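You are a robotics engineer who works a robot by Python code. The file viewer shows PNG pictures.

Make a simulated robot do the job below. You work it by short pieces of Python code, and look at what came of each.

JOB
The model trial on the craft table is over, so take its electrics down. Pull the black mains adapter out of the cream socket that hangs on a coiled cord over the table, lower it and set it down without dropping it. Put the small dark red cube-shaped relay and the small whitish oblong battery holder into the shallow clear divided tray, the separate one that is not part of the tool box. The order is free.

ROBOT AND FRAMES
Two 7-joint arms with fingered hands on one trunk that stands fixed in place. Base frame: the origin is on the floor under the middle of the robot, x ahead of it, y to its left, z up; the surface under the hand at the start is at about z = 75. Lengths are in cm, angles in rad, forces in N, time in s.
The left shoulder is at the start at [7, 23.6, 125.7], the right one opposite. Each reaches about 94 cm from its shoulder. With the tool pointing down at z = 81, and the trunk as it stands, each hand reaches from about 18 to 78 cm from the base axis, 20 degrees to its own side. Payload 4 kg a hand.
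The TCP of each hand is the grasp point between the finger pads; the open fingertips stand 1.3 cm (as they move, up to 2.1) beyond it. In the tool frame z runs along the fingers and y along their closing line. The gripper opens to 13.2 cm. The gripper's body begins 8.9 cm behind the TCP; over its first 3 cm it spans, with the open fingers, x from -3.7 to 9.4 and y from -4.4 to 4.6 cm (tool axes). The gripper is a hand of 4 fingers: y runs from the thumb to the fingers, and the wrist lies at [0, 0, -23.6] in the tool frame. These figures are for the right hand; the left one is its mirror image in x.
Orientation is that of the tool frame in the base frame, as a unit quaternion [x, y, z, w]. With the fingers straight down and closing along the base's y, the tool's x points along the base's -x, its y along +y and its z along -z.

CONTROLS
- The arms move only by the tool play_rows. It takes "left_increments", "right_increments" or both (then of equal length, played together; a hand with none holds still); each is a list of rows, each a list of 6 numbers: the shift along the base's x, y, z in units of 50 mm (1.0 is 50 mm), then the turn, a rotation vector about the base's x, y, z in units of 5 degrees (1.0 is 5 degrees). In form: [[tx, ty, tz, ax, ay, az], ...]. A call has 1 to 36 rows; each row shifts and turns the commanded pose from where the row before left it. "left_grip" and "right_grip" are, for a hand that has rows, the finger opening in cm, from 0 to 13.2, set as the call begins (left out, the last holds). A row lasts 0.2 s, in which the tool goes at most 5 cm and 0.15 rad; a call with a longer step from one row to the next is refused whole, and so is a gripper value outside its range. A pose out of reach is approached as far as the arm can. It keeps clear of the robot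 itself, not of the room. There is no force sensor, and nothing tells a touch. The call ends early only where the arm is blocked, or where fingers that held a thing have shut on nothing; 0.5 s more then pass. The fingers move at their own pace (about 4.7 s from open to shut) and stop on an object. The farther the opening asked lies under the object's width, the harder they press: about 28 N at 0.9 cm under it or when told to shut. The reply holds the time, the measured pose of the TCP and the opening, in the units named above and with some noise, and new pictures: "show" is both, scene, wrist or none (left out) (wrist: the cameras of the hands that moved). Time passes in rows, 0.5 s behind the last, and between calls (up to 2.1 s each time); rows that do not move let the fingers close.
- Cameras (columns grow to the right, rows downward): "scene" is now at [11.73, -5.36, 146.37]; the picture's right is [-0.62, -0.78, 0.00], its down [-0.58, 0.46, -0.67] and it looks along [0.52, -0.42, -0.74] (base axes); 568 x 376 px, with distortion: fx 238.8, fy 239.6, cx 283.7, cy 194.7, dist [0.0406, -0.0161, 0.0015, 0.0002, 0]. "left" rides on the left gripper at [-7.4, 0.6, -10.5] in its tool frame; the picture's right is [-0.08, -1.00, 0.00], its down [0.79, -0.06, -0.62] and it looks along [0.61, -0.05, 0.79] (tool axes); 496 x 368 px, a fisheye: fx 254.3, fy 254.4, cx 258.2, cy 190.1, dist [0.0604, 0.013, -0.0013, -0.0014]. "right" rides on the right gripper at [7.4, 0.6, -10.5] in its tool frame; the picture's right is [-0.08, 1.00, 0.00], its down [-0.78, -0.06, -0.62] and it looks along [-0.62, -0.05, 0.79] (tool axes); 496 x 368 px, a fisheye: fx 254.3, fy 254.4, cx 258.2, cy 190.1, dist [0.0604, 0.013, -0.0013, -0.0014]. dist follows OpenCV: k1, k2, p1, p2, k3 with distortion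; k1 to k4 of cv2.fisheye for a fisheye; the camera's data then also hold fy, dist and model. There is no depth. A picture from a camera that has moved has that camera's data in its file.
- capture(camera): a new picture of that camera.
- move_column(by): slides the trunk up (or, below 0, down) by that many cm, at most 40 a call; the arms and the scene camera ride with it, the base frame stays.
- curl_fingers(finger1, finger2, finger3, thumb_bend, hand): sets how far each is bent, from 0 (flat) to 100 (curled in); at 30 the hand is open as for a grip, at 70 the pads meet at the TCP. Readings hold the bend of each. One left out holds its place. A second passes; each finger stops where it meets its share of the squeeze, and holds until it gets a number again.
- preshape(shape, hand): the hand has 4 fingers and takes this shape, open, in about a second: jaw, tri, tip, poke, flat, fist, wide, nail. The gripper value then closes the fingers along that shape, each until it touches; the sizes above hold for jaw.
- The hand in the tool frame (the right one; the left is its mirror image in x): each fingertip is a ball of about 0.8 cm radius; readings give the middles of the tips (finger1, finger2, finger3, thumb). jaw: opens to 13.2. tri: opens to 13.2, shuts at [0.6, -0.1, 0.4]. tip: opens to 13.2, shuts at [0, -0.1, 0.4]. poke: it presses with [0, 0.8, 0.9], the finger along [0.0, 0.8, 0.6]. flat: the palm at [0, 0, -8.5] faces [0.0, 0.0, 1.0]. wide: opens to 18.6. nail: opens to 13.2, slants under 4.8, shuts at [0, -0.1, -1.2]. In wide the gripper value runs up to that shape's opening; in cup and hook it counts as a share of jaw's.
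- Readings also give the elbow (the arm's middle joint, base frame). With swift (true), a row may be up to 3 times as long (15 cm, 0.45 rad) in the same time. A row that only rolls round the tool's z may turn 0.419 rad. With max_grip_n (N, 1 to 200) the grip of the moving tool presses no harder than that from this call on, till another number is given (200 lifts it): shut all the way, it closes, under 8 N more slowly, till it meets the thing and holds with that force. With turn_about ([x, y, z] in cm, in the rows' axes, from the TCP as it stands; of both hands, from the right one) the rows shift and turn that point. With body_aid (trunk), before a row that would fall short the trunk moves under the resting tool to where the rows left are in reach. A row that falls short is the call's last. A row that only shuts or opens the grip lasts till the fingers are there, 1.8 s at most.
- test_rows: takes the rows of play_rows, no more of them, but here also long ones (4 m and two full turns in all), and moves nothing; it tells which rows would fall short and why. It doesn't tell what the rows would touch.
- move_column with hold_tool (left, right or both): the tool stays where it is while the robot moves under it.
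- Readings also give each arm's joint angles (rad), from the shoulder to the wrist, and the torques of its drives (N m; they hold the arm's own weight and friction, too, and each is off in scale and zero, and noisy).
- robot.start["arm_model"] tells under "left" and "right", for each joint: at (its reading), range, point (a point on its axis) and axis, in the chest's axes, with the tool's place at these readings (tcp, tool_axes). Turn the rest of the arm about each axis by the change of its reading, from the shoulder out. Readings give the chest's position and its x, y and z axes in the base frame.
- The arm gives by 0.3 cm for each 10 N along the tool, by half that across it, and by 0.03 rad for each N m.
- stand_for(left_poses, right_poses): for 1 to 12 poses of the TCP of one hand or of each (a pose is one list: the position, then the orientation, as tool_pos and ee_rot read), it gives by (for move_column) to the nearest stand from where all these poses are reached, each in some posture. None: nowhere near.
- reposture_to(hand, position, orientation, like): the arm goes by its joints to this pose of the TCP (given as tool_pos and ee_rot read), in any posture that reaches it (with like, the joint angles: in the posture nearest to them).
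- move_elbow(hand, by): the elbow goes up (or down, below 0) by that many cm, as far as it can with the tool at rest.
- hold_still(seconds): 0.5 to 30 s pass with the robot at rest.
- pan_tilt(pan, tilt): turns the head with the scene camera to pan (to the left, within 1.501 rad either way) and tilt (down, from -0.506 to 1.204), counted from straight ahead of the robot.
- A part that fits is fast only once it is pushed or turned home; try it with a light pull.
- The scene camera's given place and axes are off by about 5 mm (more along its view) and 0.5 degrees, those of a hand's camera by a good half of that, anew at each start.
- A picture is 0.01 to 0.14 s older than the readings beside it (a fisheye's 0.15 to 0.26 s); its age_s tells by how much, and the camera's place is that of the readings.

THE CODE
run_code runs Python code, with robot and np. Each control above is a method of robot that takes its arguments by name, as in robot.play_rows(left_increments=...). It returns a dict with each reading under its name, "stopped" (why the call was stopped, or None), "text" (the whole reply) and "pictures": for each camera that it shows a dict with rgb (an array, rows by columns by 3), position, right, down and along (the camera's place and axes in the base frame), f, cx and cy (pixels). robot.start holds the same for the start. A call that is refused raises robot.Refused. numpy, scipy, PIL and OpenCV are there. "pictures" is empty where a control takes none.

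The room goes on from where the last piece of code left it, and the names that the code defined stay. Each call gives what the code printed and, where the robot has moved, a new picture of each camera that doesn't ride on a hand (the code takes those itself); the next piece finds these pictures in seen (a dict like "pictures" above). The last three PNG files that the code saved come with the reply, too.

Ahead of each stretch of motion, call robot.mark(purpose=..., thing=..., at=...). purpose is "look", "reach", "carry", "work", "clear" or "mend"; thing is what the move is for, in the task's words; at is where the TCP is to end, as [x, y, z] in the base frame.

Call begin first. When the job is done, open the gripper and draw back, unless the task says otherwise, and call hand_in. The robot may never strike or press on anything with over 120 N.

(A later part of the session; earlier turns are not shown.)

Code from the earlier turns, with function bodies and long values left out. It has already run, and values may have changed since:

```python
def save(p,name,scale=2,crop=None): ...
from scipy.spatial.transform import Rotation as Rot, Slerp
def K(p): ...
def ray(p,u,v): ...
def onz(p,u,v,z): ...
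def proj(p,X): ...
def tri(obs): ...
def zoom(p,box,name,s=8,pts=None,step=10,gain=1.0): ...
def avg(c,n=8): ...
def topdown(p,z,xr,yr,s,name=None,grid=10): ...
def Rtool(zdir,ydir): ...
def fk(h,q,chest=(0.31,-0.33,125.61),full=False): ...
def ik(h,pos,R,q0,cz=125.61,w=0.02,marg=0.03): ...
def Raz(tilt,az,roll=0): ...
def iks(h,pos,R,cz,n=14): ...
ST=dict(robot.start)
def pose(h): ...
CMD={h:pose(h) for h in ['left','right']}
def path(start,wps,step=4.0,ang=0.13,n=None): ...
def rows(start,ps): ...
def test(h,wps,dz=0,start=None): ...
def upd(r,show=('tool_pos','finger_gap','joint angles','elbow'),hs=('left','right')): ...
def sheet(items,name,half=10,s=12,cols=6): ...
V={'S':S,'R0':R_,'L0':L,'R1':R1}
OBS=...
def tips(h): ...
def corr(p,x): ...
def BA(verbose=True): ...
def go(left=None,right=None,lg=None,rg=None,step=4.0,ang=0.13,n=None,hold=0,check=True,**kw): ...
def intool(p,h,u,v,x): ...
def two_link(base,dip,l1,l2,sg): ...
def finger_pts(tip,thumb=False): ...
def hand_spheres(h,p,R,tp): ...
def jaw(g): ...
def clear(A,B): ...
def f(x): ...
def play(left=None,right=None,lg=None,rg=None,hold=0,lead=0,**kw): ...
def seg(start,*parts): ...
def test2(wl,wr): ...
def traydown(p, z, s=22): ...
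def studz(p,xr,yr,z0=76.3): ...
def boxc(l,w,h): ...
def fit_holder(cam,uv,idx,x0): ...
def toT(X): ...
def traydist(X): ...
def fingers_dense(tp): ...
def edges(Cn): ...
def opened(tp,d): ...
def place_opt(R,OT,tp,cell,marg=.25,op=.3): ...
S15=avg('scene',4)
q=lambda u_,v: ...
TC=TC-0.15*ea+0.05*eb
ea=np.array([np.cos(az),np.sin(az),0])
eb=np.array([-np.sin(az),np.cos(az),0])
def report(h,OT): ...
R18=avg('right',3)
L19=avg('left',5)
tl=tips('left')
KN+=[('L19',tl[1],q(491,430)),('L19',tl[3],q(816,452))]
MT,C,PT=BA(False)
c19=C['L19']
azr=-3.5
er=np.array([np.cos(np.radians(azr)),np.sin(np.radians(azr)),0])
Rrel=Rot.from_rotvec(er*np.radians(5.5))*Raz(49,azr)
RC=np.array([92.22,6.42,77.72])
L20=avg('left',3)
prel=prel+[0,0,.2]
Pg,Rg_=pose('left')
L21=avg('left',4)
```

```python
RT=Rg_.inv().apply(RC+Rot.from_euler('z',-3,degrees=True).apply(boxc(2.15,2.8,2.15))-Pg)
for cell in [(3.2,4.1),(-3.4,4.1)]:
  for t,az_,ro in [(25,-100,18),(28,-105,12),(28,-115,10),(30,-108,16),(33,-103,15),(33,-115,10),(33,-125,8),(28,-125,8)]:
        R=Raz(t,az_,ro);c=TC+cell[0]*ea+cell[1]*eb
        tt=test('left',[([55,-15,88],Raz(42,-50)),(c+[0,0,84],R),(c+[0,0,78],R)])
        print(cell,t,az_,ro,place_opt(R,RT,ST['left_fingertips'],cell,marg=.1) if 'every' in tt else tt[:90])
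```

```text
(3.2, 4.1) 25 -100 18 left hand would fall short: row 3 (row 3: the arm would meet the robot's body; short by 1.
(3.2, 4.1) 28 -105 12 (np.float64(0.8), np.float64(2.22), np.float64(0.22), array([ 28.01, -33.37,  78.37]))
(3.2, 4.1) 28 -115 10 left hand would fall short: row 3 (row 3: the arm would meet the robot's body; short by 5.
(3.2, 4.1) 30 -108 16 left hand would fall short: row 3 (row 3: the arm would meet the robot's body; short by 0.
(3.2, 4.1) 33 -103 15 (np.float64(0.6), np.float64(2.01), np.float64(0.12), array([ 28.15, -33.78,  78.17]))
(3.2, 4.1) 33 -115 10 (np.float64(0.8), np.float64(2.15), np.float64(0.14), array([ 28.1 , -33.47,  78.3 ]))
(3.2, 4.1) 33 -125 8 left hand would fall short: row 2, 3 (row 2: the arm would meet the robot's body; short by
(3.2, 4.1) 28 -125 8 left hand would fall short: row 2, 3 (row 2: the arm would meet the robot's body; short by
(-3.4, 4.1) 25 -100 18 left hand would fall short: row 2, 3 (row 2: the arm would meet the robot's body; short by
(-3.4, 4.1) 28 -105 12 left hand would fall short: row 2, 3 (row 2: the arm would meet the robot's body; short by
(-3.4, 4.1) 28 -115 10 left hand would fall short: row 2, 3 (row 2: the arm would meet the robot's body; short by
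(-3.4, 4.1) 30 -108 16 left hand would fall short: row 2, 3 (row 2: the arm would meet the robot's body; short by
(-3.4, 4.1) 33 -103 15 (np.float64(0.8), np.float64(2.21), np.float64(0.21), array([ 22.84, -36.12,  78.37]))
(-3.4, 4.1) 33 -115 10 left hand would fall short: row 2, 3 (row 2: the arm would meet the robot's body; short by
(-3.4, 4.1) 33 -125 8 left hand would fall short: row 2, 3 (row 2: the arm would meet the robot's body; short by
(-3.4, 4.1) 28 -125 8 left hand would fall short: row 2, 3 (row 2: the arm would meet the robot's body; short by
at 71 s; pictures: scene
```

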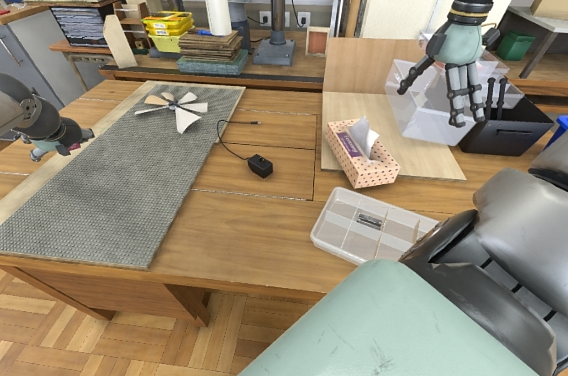

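```python
Rq=Raz(33,-103,15);pq=np.array([28.15,-33.78,78.17])
r=go(left=[([58,-14,87],Raz(42,-48,8)),(pq+[3,1.5,6],Raz(34,-97,14)),(pq+[0,0,4.2],Rq)],step=4.2,ang=0.13)
L22=avg('left',5);save(L22,'a.png',2.5);c22=corr(L22,MT['L'])
traydown(c22,78.3,30).crop((0,0,660,660)).save('b.png');report('left',RT)
```

```text
t 74.6 stopped: None chest [0.25, -0.2, 101.68]
left {'tool_pos': [28.02, -33.43, 82.55], 'finger_gap': 2.44, 'joint angles': [2.028, -0.281, -1.707, 1.71, -0.663, 0.215, -2.995], 'elbow': [36.23, 10.71, 115.44]}
left err [-0.13  0.35  0.18] [ 0.1   0.27 -0.18] tips [[-2.27, 7.79, 0.3], [-0.03, 1.96, 0.56], [2.32, 7.82, 0.27], [0.02, -2.11, 0.23]] bend [27.0, 63.0, 27.0, 63.0] tq [14.81, 8.01, 9.16, -2.88, 1.03, -0.01, -0.18]
finger clr [4.86 3.28 3.22 2.84] obj clr 2.2473230536104514 obj low 80.18763917405717 [ 0.77  1.52 80.19] [ 4.68  5.34 83.  ]
at 75 s; pictures: scene, a.png, b.png
```

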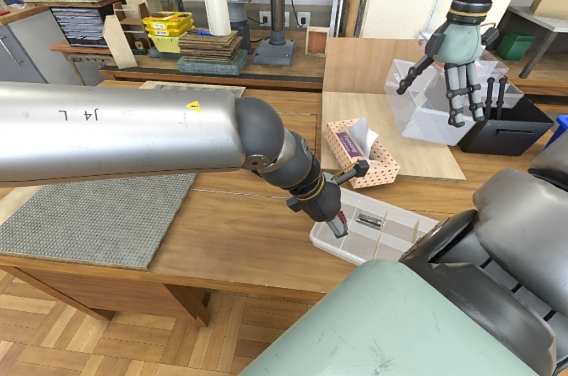

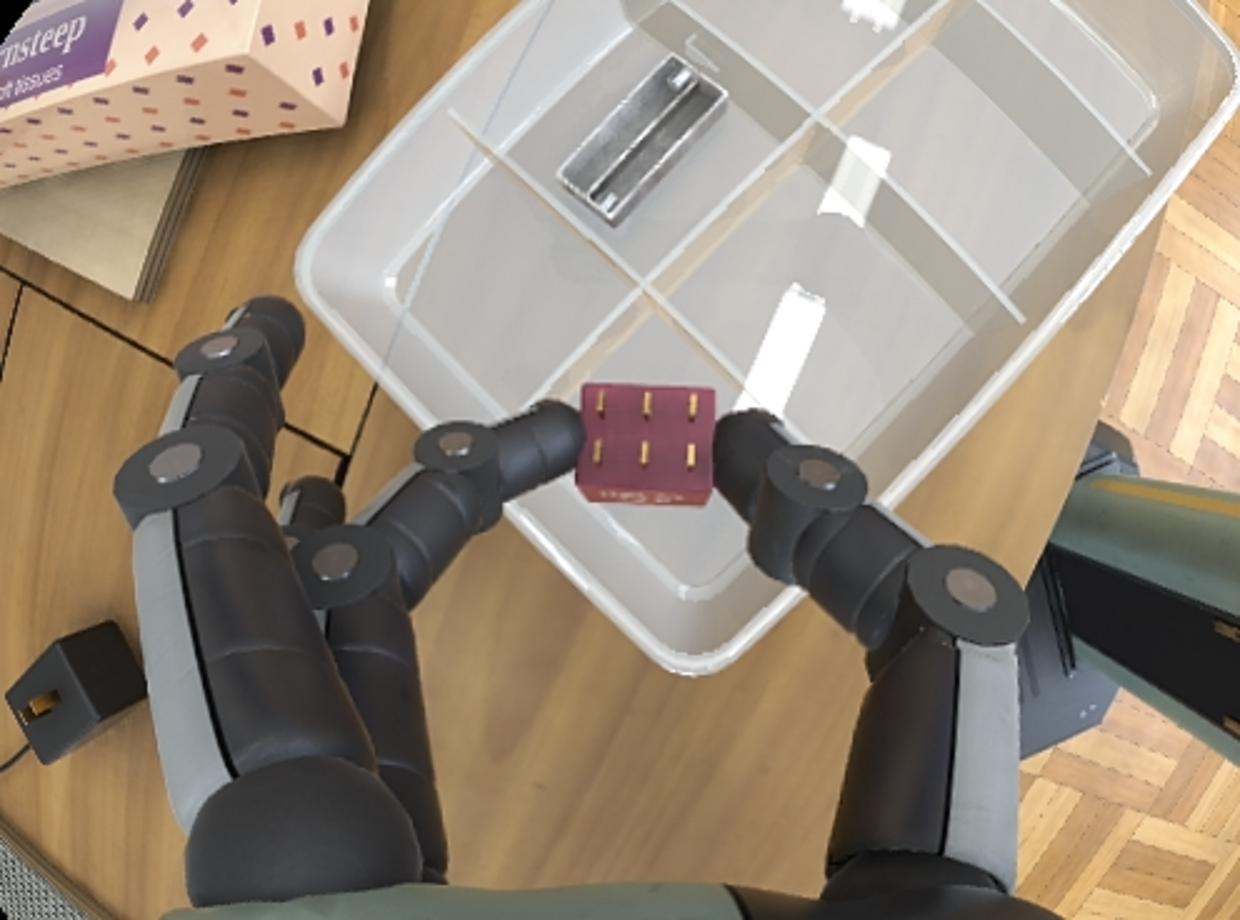

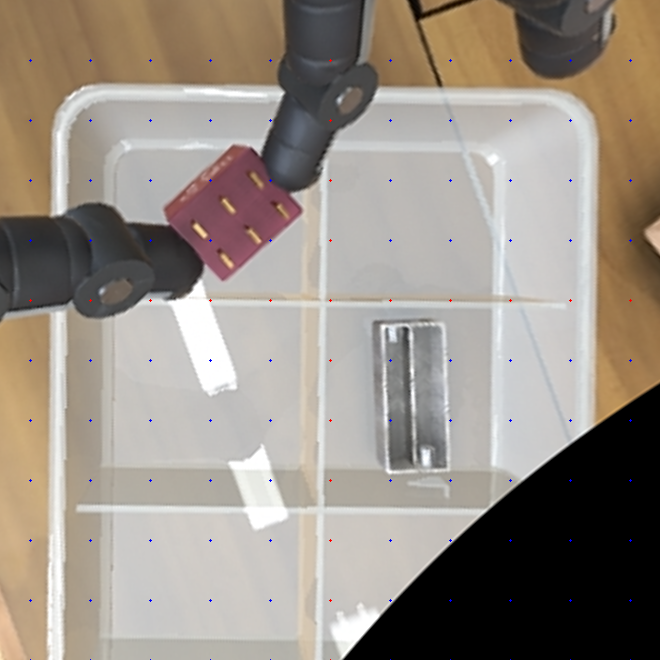

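```python
TC=TC+0.22*eb-0.05*ea;pq=pq+0.22*eb-0.05*ea
pc=pq-np.array([-.1,.28,0])
r=play(left=seg(CMD['left'],(pc+[0,0,3],Rq,1),(pc+[0,0,.1],Rq,5)))
report('left',RT)
L23=avg('left',3);save(L23,'a.png',2.5);R23=avg('right',4);save(R23,'b.png',2)
```

```text
t 76.1 stopped: None chest [0.25, -0.2, 101.68]
left {'tool_pos': [27.84, -33.55, 78.1], 'finger_gap': 2.44, 'joint angles': [1.979, -0.318, -1.796, 1.707, -0.597, 0.154, -3.011], 'elbow': [36.76, 9.72, 113.78]}
left err [-0.27  0.33 -0.17] [ 0.07  0.39 -0.11] tips [[-2.27, 7.79, 0.3], [0.04, 2.01, 0.52], [2.32, 7.82, 0.27], [0.02, -2.11, 0.23]] bend [27.0, 63.0, 27.0, 63.0] tq [13.09, 5.48, 7.93, -3.39, 1.21, -0.08, -0.26]
finger clr [0.49 0.25 1.39 0.07] obj clr 0.5277237231078475 obj low 75.74083416372662 [ 0.61  1.27 75.74] [ 4.52  5.09 78.55]
at 76 s; pictures: scene, a.png, b.png
```

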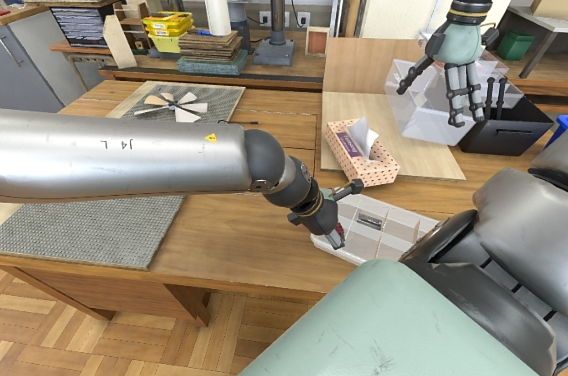

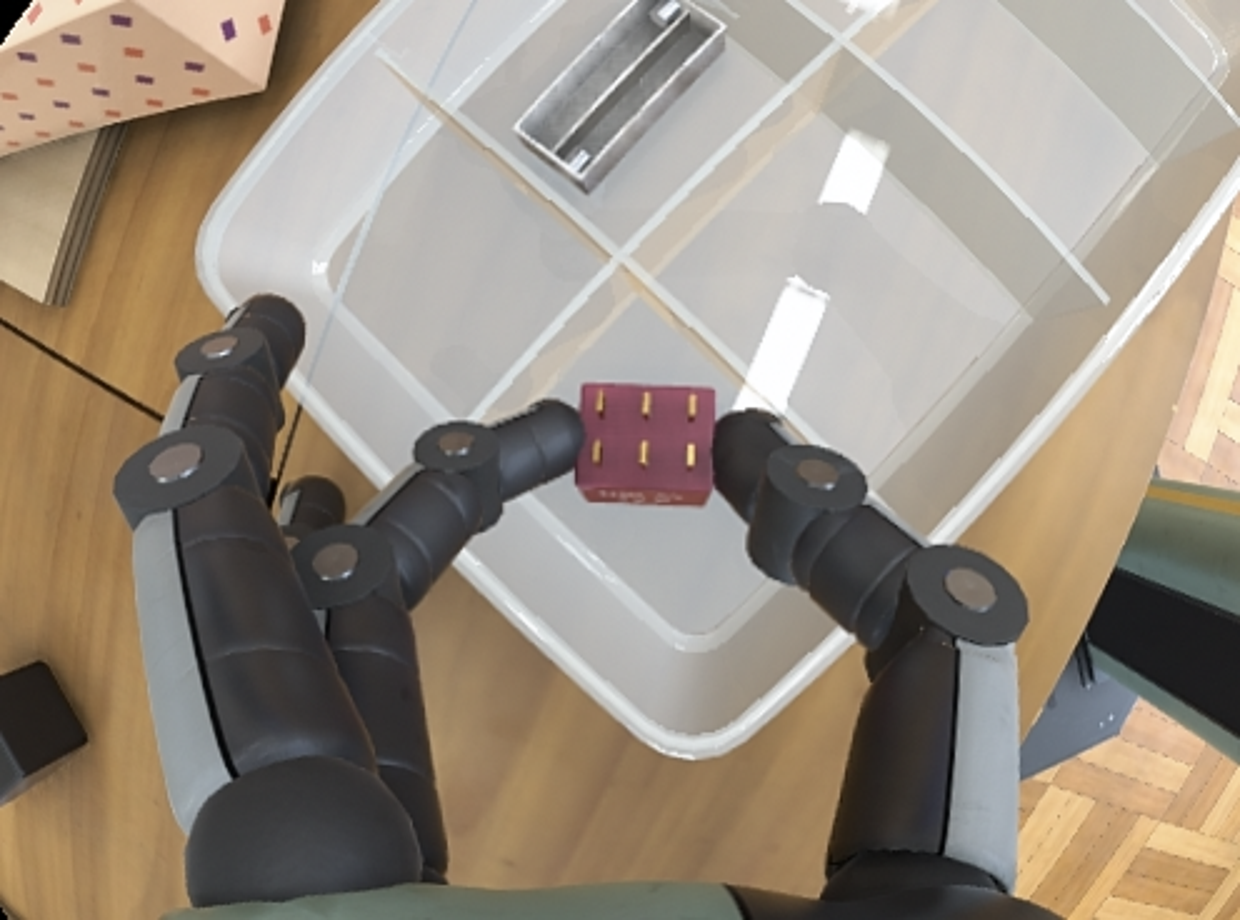

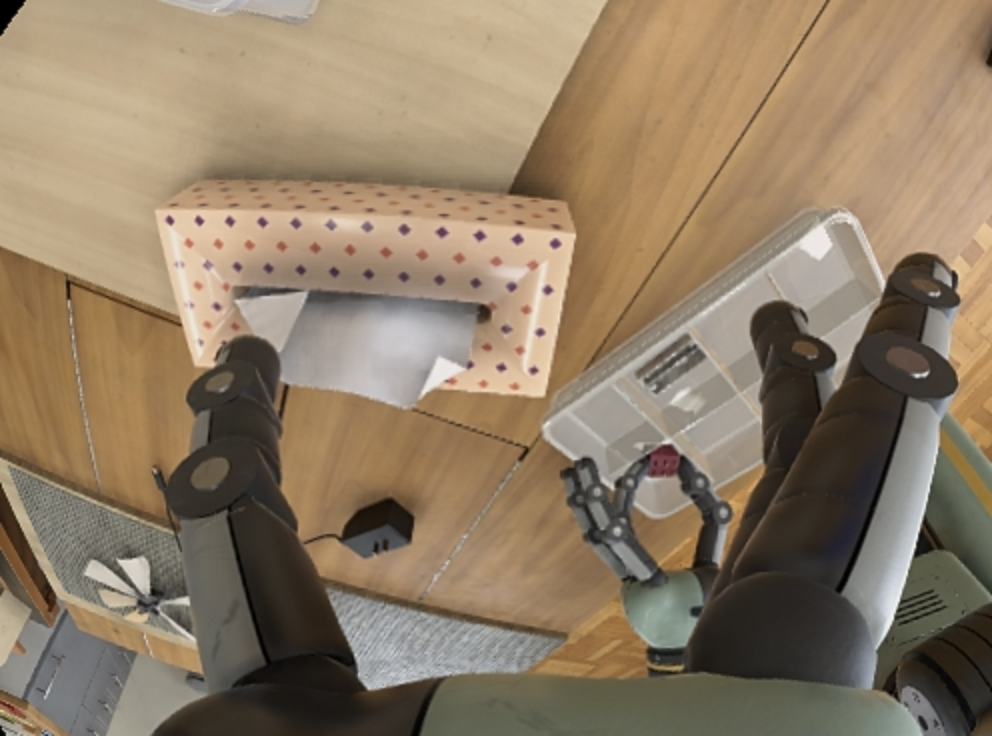

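```python
robot.mark(purpose='clear',thing='relay',at=[45,-8,95])
p0=CMD['left'][0]
r=play(left=seg(CMD['left'],(p0+[.15,0,0],Rq,4),(p0+[.2,.3,1.6],Rq,2),(p0+[1.5,2,6.5],Raz(34,-100,13),2)),lg=3.2)
L24=avg('left',2);save(L24,'a.png',2)
if r is not None and r['stopped'] is None:
    r=go(left=[([45,-8,95],Raz(40,-70,5))],lg=13.2,n=10)
L25=avg('left',3);save(L25,'b.png',2);S25=avg('scene',3);save(S25,'c.png',2.5)
```

```text
t 79.0 stopped: None chest [0.24, -0.18, 101.68]
left {'tool_pos': [29.48, -31.69, 84.68], 'finger_gap': 3.25, 'joint angles': [2.065, -0.206, -1.691, 1.768, -0.66, 0.215, -2.911], 'elbow': [36.75, 13.36, 117.04]}
left err [-0.13  0.19 -0.09] [ 0.29  0.35 -0.31] tips [[-2.3, 10.17, -1.15], [0.01, 2.39, 0.52], [2.33, 10.16, -1.17], [-0.08, -2.58, 0.33]] bend [2.0, 61.0, 3.0, 60.0] tq [14.7, 6.52, 8.54, -3.12, 0.91, -0.09, -0.03]
t 81.6 stopped: None chest [0.33, -0.21, 101.8]
left {'tool_pos': [44.65, -7.89, 94.67], 'finger_gap': 13.2, 'joint angles': [2.164, 0.565, -1.665, 2.152, -0.819, 0.204, -2.616], 'elbow': [32.79, 39.62, 118.93]}
left err [-0.35  0.11 -0.33] [-0.06  0.18 -0.37] tips [[-2.3, 10.17, -1.15], [0.06, 7.39, 0.51], [2.3, 10.2, -1.26], [-0.03, -7.49, 0.4]] bend [1.0, 30.0, 1.0, 29.0] tq [16.19, -0.91, 8.02, -4.88, 0.92, -0.17, -0.21]
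at 82 s; pictures: scene, a.png, b.png, c.png
```

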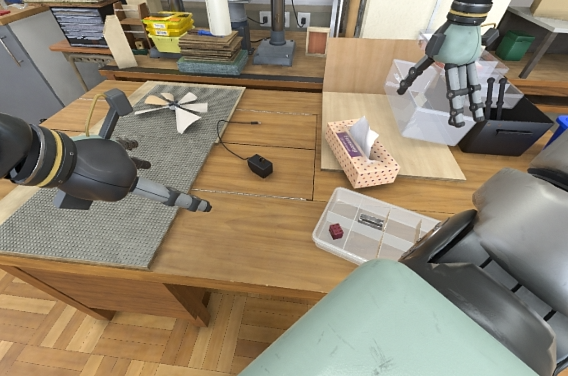

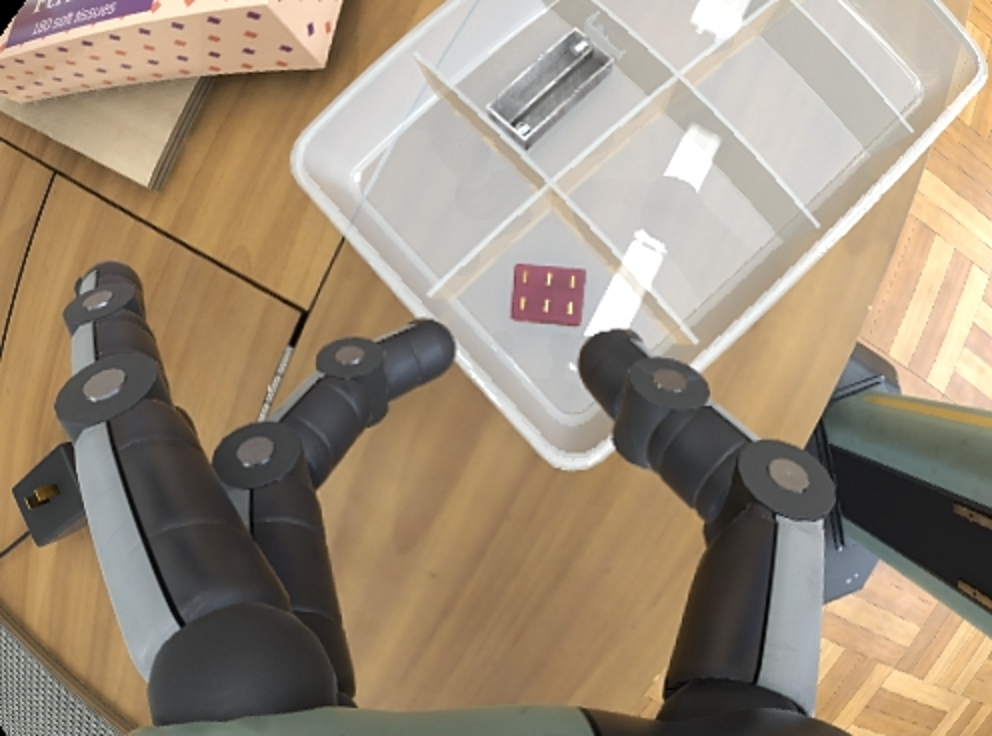

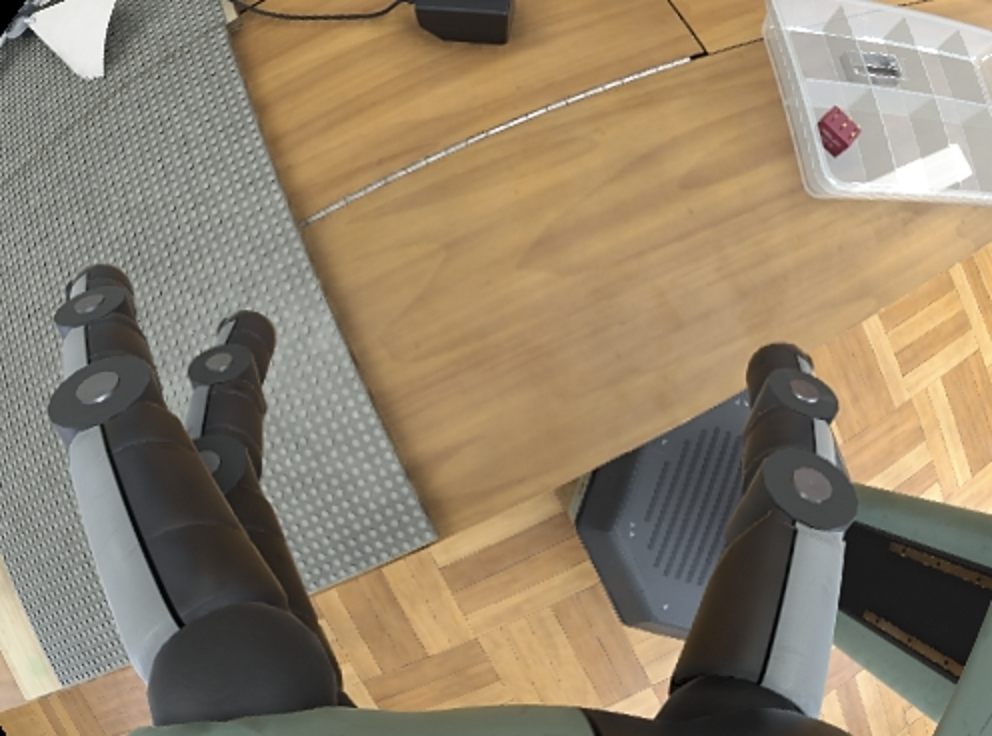

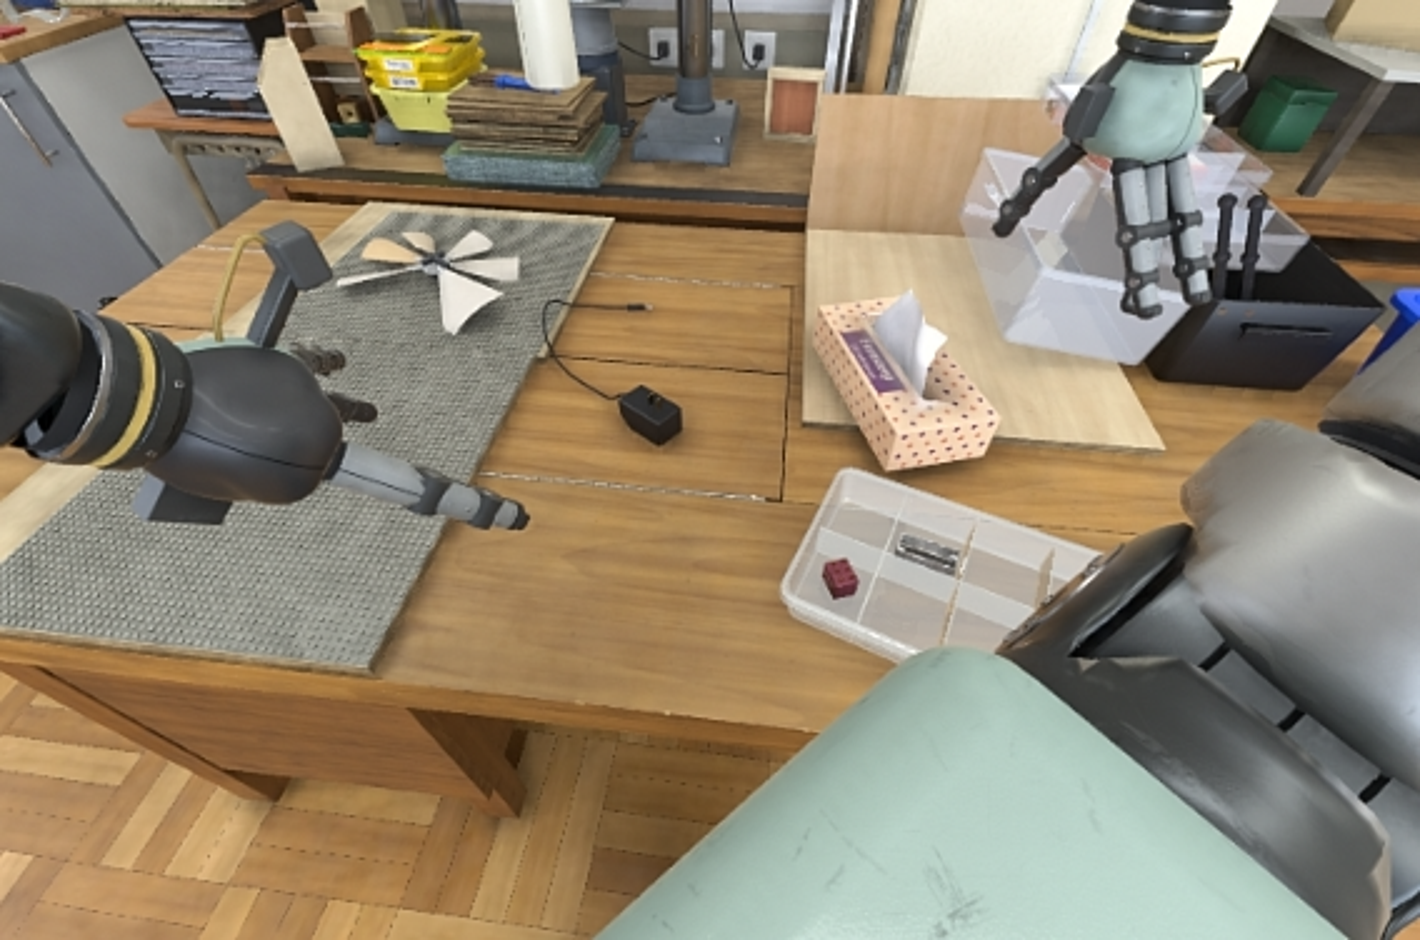

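```python
S26=avg('scene',8);c26=corr(S26,MT['S']);c15s=corr(S15,MT['S']);c18=corr(R18,MT['R'])
ax=np.array([[83.9,-43.1,z] for z in np.linspace(104.2,115,6)])
zoom(S26,(190,0,270,50),'a.png',12,pts=proj(c26,ax),step=5)
zoom(S15,(195,0,275,135),'b.png',7,pts=proj(c15s,ax))
zoom(R18,(30,260,130,368),'c.png',9,pts=proj(c18,ax))
```

```text
at 82 s; pictures: a.png, b.png, c.png
```

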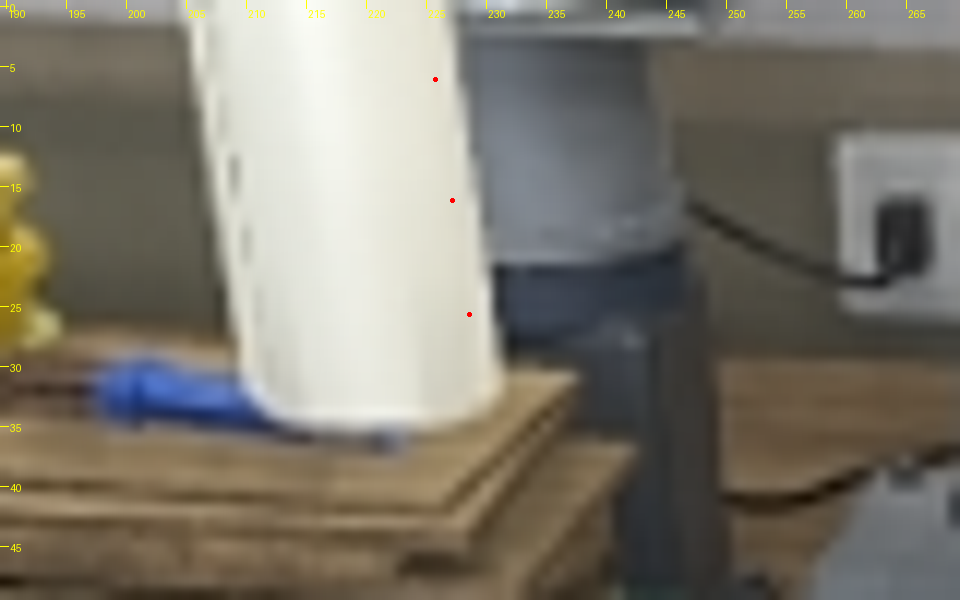

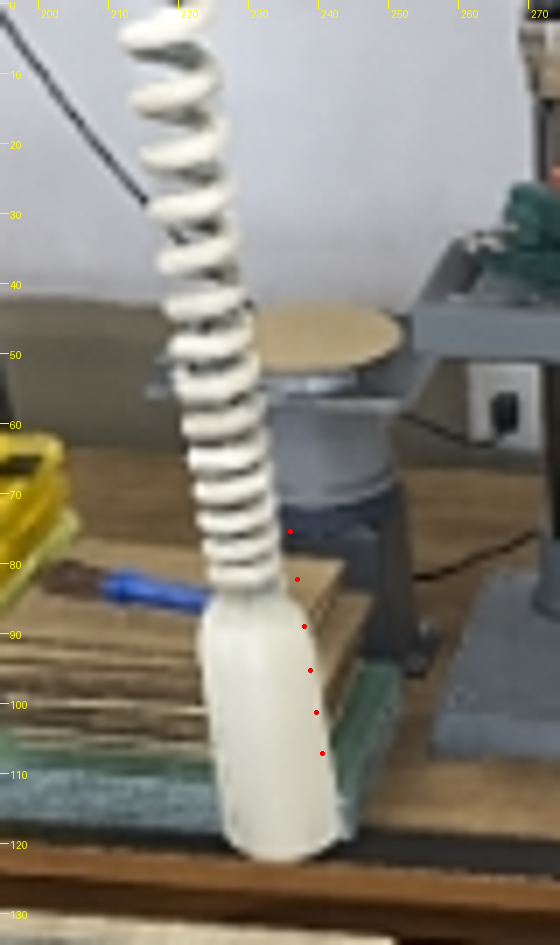

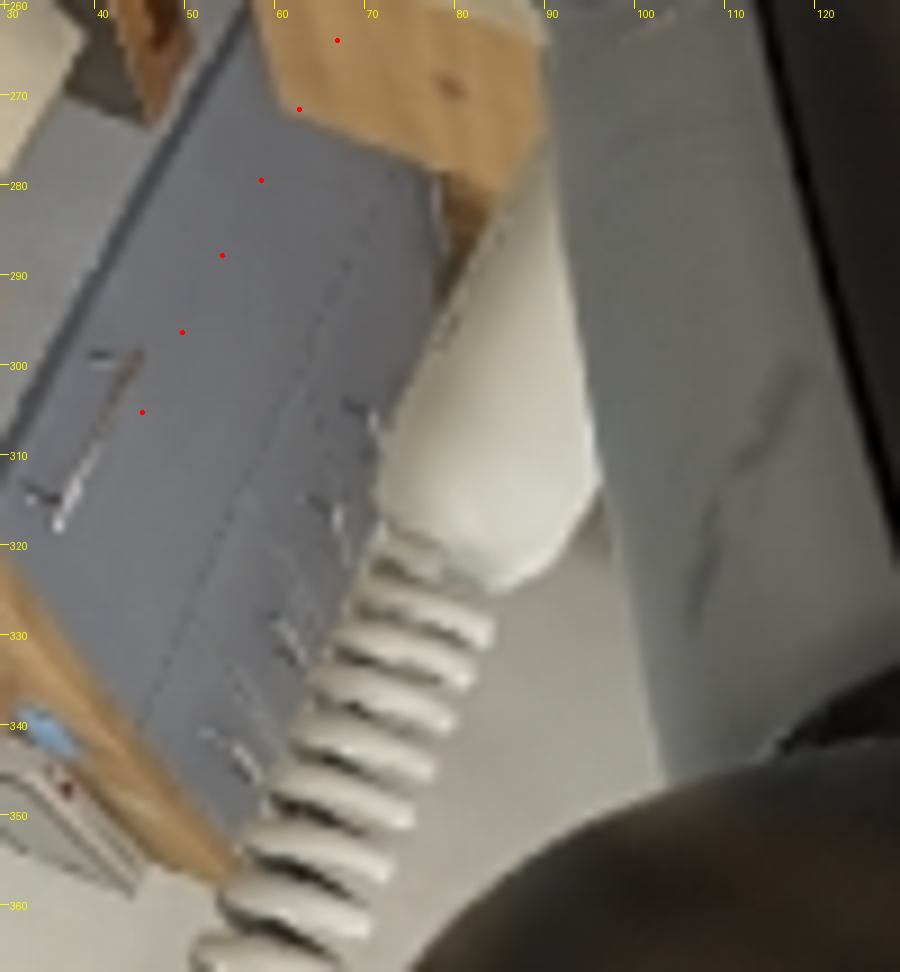

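```python
top,e1=tri([(c15s,229.3,84.5),(c18,79.5,321)]);bot,e2=tri([(c15s,234.8,118.5),(c26,220.5,31.5)])
print(top,e1,bot,e2,onz(c15s,234.8,118.5,104.6),onz(c26,220.5,31.5,104.6))
print('tray shift',toT(onz(corr(L24,MT['L']),550/2-.5,186/2-.5,78.3)[None]))
for sg in [1,-1]:
  for azs in [12]:
    w=[([46,-52,103],Raz(45,10,sg*90)),([66,-38.5,110.3],Raz(88,azs,180)),([77,-36,110],Raz(88,azs,180)),([83.6,-43.2,110],Raz(88,azs,180)),([70,-46,110],Raz(88,azs,180))]
    print(sg,test('right',w))
w=[([46,-52,103],Raz(45,25,0)),([66,-38.5,110.3],Raz(88,12,0)),([77,-36,110],Raz(88,12,0)),([83.6,-43.2,110],Raz(88,12,0)),([70,-46,110],Raz(88,12,0))]
print(0,test('right',w))
for R in [Raz(88,12,0),Raz(88,12,180)]: print(np.degrees((R*CMD['right'][1].inv()).magnitude()))
```

```text
[ 78.24 -37.49 115.54] [0.02, 0.02] [ 77.17 -36.99 105.1 ] [0.1, 0.1] [ 78.01 -37.28 104.6 ] [ 78.98 -37.96 104.6 ]
tray shift [[-0.17 -0.21 78.3 ]]
1 right hand would fall short: row 2, 3, 4, 5 (row 2: joint 7 at its end (1 is at the shoulder); short by 5.5 cm and 0.367 rad; another posture of the arm reaches the last pose; with body_aid the robot looks for a place from which the rows are in reach)
-1 every row is in reach
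0 every row is in reach
104.33748833315947
135.8457881964124
at 82 s; pictures: scene
```

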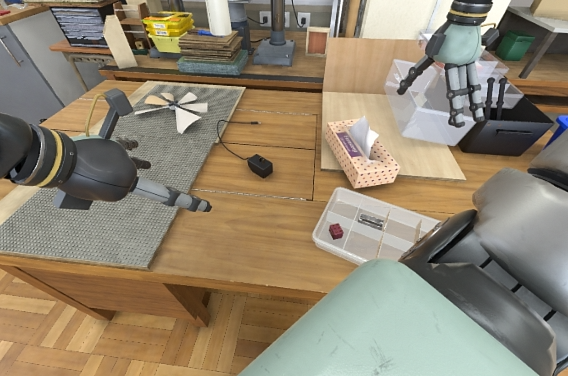

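```python
Rk=Raz(88,12,0);pk=np.array([78.05,-37.3,109.6])-Rk.apply([0,-.15,.4])
robot.mark(purpose='mend',thing='cream socket',at=pk.tolist())
w=path(CMD['right'],[([48,-50,104],Raz(45,25,0)),(pk-Rk.apply([0,0,9]),Rk)])
w+=seg(w[-1],(pk,Rk,5))
r=play(right=w,rg=9.0)
R27=avg('right',3);save(R27,'a.png',2)
```

```text
t 86.2 stopped: None chest [0.37, -0.21, 101.59]
right {'tool_pos': [77.46, -37.03, 109.31], 'finger_gap': 9.08, 'joint angles': [1.051, 1.038, -0.506, 1.676, -0.59, -0.351, -0.195], 'elbow': [24.62, -52.81, 94.63]}
right err [-0.17  0.21 -0.3 ] [0.03 0.12 0.02] tips [[2.26, 10.28, -1.2], [0.04, 5.34, 0.66], [-2.34, 10.34, -1.37], [-0.01, -5.46, 0.46]] bend [1.0, 43.0, 1.0, 43.0] tq [18.13, 5.31, 9.22, 3.47, 1.76, 0.23, 0.11]
at 86 s; pictures: scene, a.png
```

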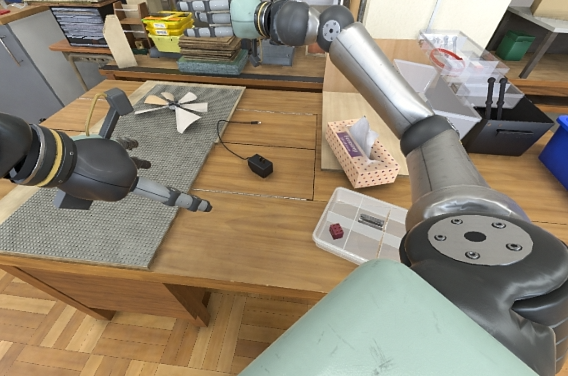

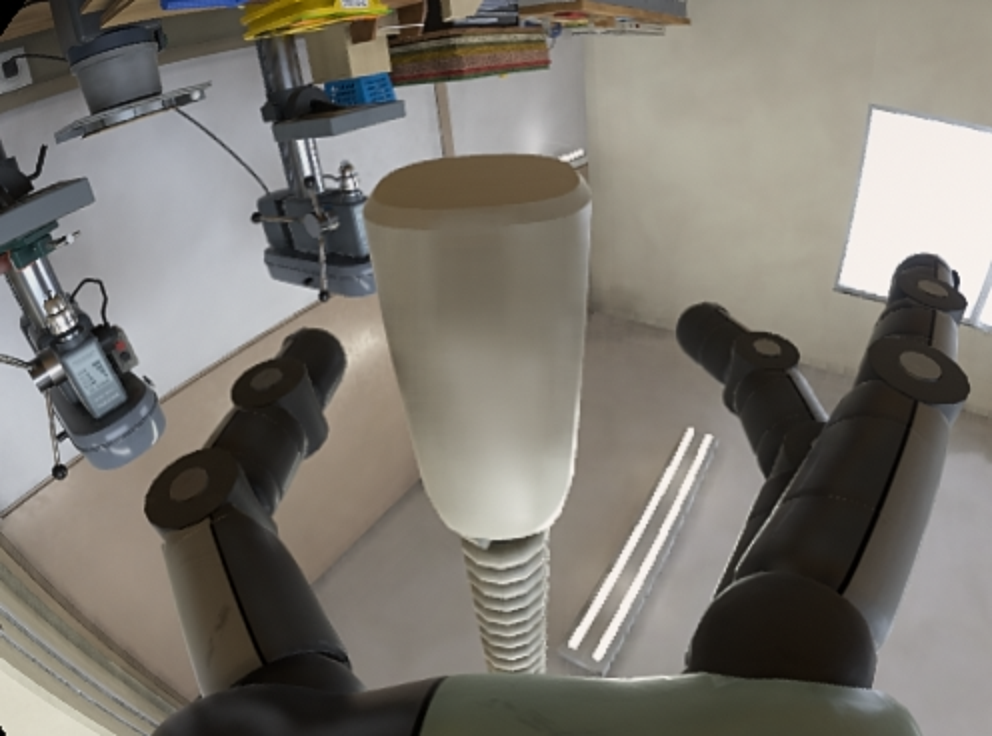

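```python
c27=corr(R27,MT['R']);print(tri([(c27,477/2,181/2),(c15s,234.8,118.5)]))
pk2=pk+Rk.apply([0,-.7,.2])
r=play(right=seg(CMD['right'],(pk2,Rk,3)),rg=4.0,hold=6,max_grip_n=8)
if 4.3<ST['right_finger_gap']<5.6:
    pk3=np.array([83.9,-43.1,109.3])-Rk.apply([0,-.15,.4])+[.15,-.15,0]
    robot.mark(purpose='mend',thing='cream socket',at=pk3.tolist())
    r=play(right=seg(CMD['right'],(pk3,Rk,7)))
R28=avg('right',3);save(R28,'a.png',2)
```

```text
(array([ 77.48, -37.11, 104.99]), [0.1, 0.1])
t 88.5 stopped: None chest [0.4, -0.2, 101.59]
right {'tool_pos': [77.9, -37.71, 109.45], 'finger_gap': 4.13, 'joint angles': [1.059, 1.037, -0.506, 1.649, -0.595, -0.33, -0.206], 'elbow': [25.05, -52.59, 94.94]}
right err [-0.07  0.17 -0.16] [0.03 0.12 0.02] tips [[2.31, 8.68, -0.01], [-0.04, 2.37, 0.49], [-2.22, 8.76, -0.13], [0.0, -3.36, 0.28]] bend [17.0, 60.0, 15.0, 55.0] tq [17.63, 5.96, 9.43, 3.72, 1.81, 0.35, 0.12]
at 88 s; pictures: scene, a.png
```

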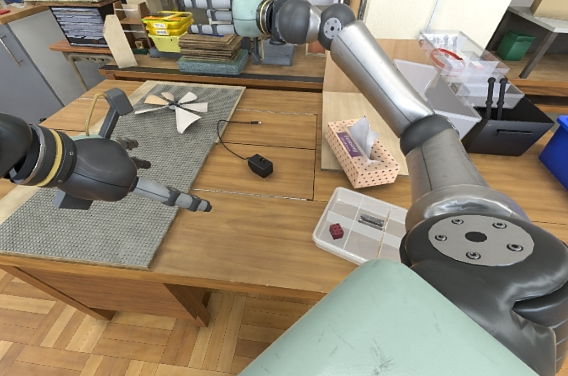

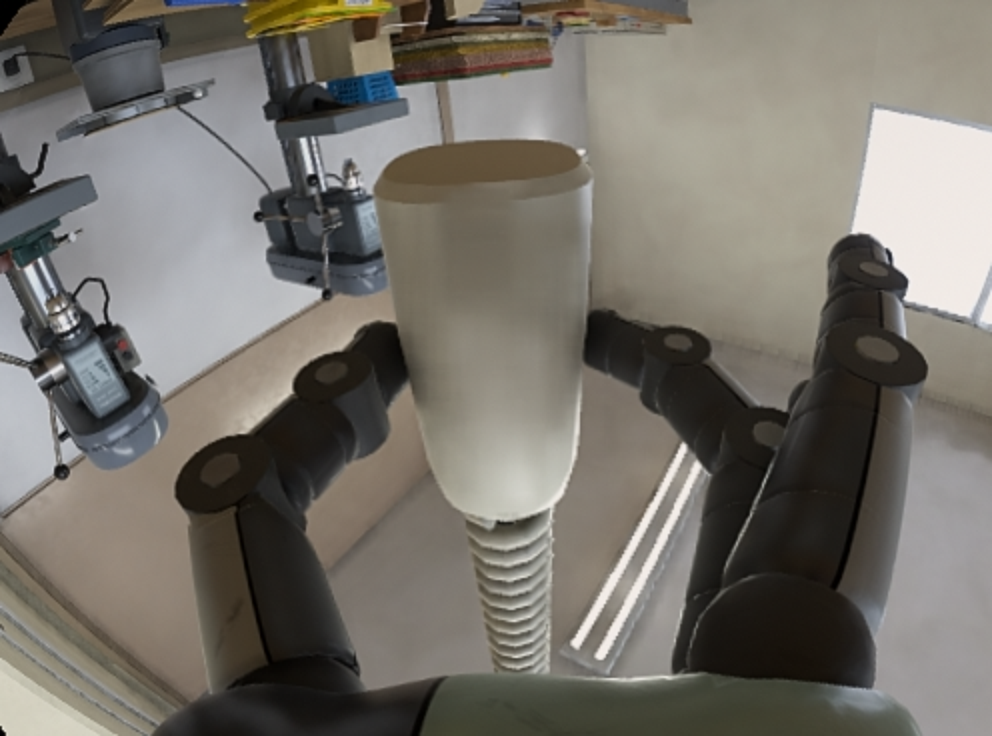

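```python
c28=corr(R28,MT['R']);b28=onz(c28,483/2,162/2,104.95);print(b28,onz(c27,477/2,181/2,104.95),tips('right')[[1,3]],tips('right')[[1,3]].mean(0))
for c,a,b in [(c27,(364,211),(591,190)),(c28,(374,190),(594,170))]:
    o,d1=ray(c,a[0]/2,a[1]/2);_,d2=ray(c,b[0]/2,b[1]/2);ang=np.arccos(d1@d2);d=(d1+d2)/np.linalg.norm(d1+d2);print(o+d*2.6/np.sin(ang/2))
```

```text
[ 78.68 -37.54 104.95] [ 77.06 -37.25 104.95] [[ 77.89 -35.29 109.47]
 [ 78.87 -40.94 109.44]] [ 78.38 -38.11 109.46]
[ 78.25 -37.14 105.63]
[ 79.06 -37.51 105.4 ]
at 88 s; pictures: none, as the robot has not moved
```

```python
pk3=CMD['right'][0]+[5.0,-5.35,-.2]
robot.mark(purpose='mend',thing='cream socket',at=pk3.tolist())
r=play(right=seg(CMD['right'],(pk3,Rk,8)))
R29=avg('right',3);save(R29,'a.png',2)
pe=pk3-Rk.apply([0,0,16])
robot.mark(purpose='clear',thing='cream socket',at=pe.tolist())
r=play(right=seg(CMD['right'],(pk3,Rk,4),(pe,Rk,8)),rg=13.2)
R30=avg('right',4);save(R30,'b.png',2);S30=avg('scene',6);c30=corr(S30,MT['S']);zoom(S30,(190,0,290,60),'c.png',10,pts=proj(c30,ax),step=5)
print(proj(corr(R30,MT['R']),ax)*2)
```

```text
t 90.6 stopped: None chest [0.41, -0.2, 101.59]
right {'tool_pos': [82.81, -43.08, 109.27], 'finger_gap': 4.17, 'joint angles': [1.171, 0.956, -0.546, 1.34, -0.604, -0.173, -0.374], 'elbow': [27.51, -51.17, 95.64]}
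right err [-0.16  0.15 -0.14] [-0.12  0.11  0.18] tips [[2.28, 8.04, 0.15], [-0.04, 2.37, 0.49], [-2.32, 8.08, 0.15], [0.0, -3.36, 0.28]] bend [23.0, 60.0, 24.0, 55.0] tq [19.19, 5.1, 8.71, 4.99, 1.86, 0.47, 0.2]
t 96.2 stopped: None chest [0.18, -0.22, 101.59]
right {'tool_pos': [67.16, -46.39, 109.97], 'finger_gap': 13.2, 'joint angles': [0.682, 1.585, -0.374, 1.866, -0.332, -0.059, 0.101], 'elbow': [9.74, -58.29, 102.77]}
right err [-0.17  0.16  0.  ] [0.12 0.13 0.1 ] tips [[2.24, 10.29, -1.15], [-0.02, 7.33, 0.51], [-2.21, 10.1, -1.06], [-0.01, -7.43, 0.35]] bend [0.0, 30.0, 1.0, 29.0] tq [9.47, 12.69, 10.6, 0.8, 2.0, 0.05, 0.17]
[[493.93  75.21]
 [497.7  116.35]
 [501.33 156.16]
 [504.8  194.38]
 [508.09 230.79]
 [511.19 265.25]]
at 96 s; pictures: scene, a.png, b.png, c.png
```

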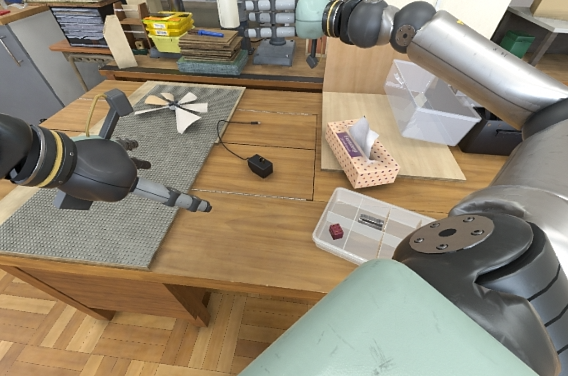

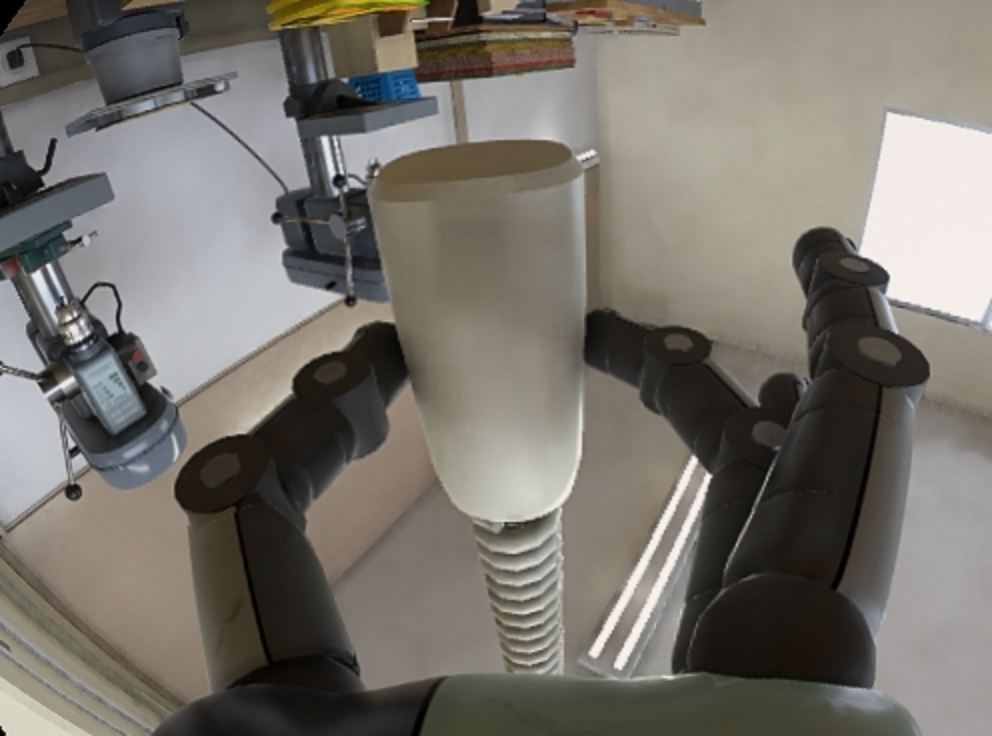

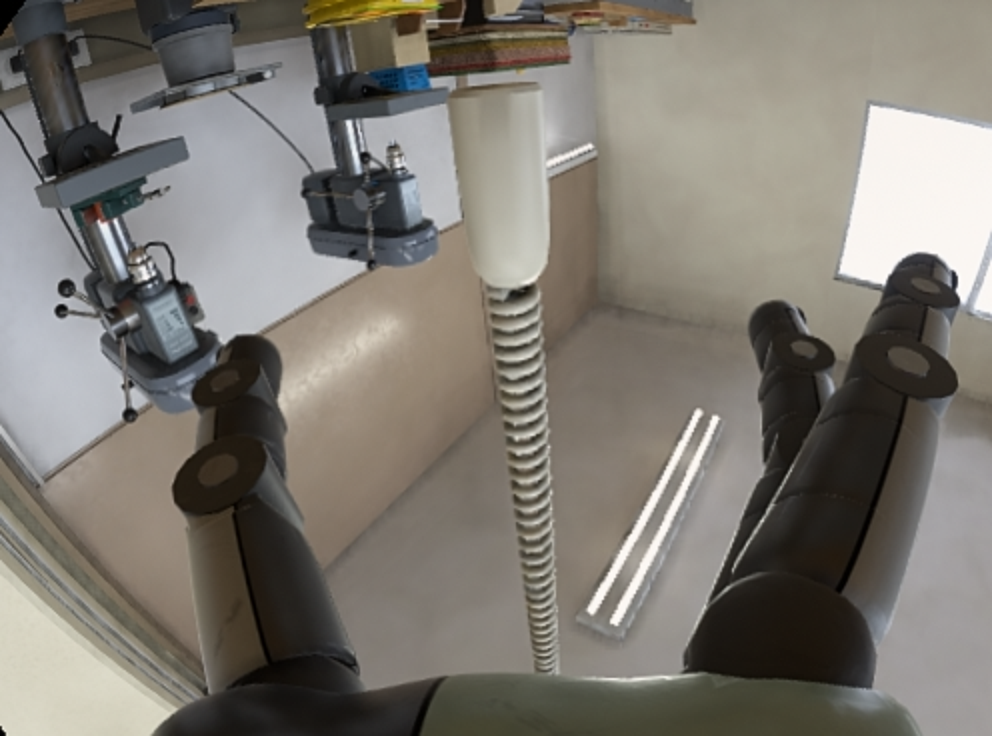

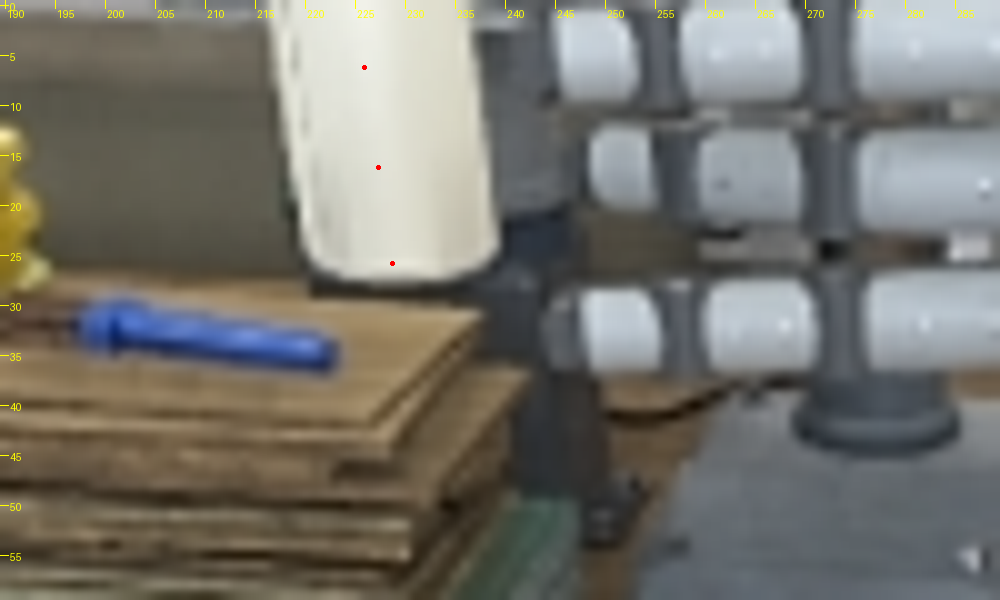

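Request:
hand_in()

```text
Handed in.
```

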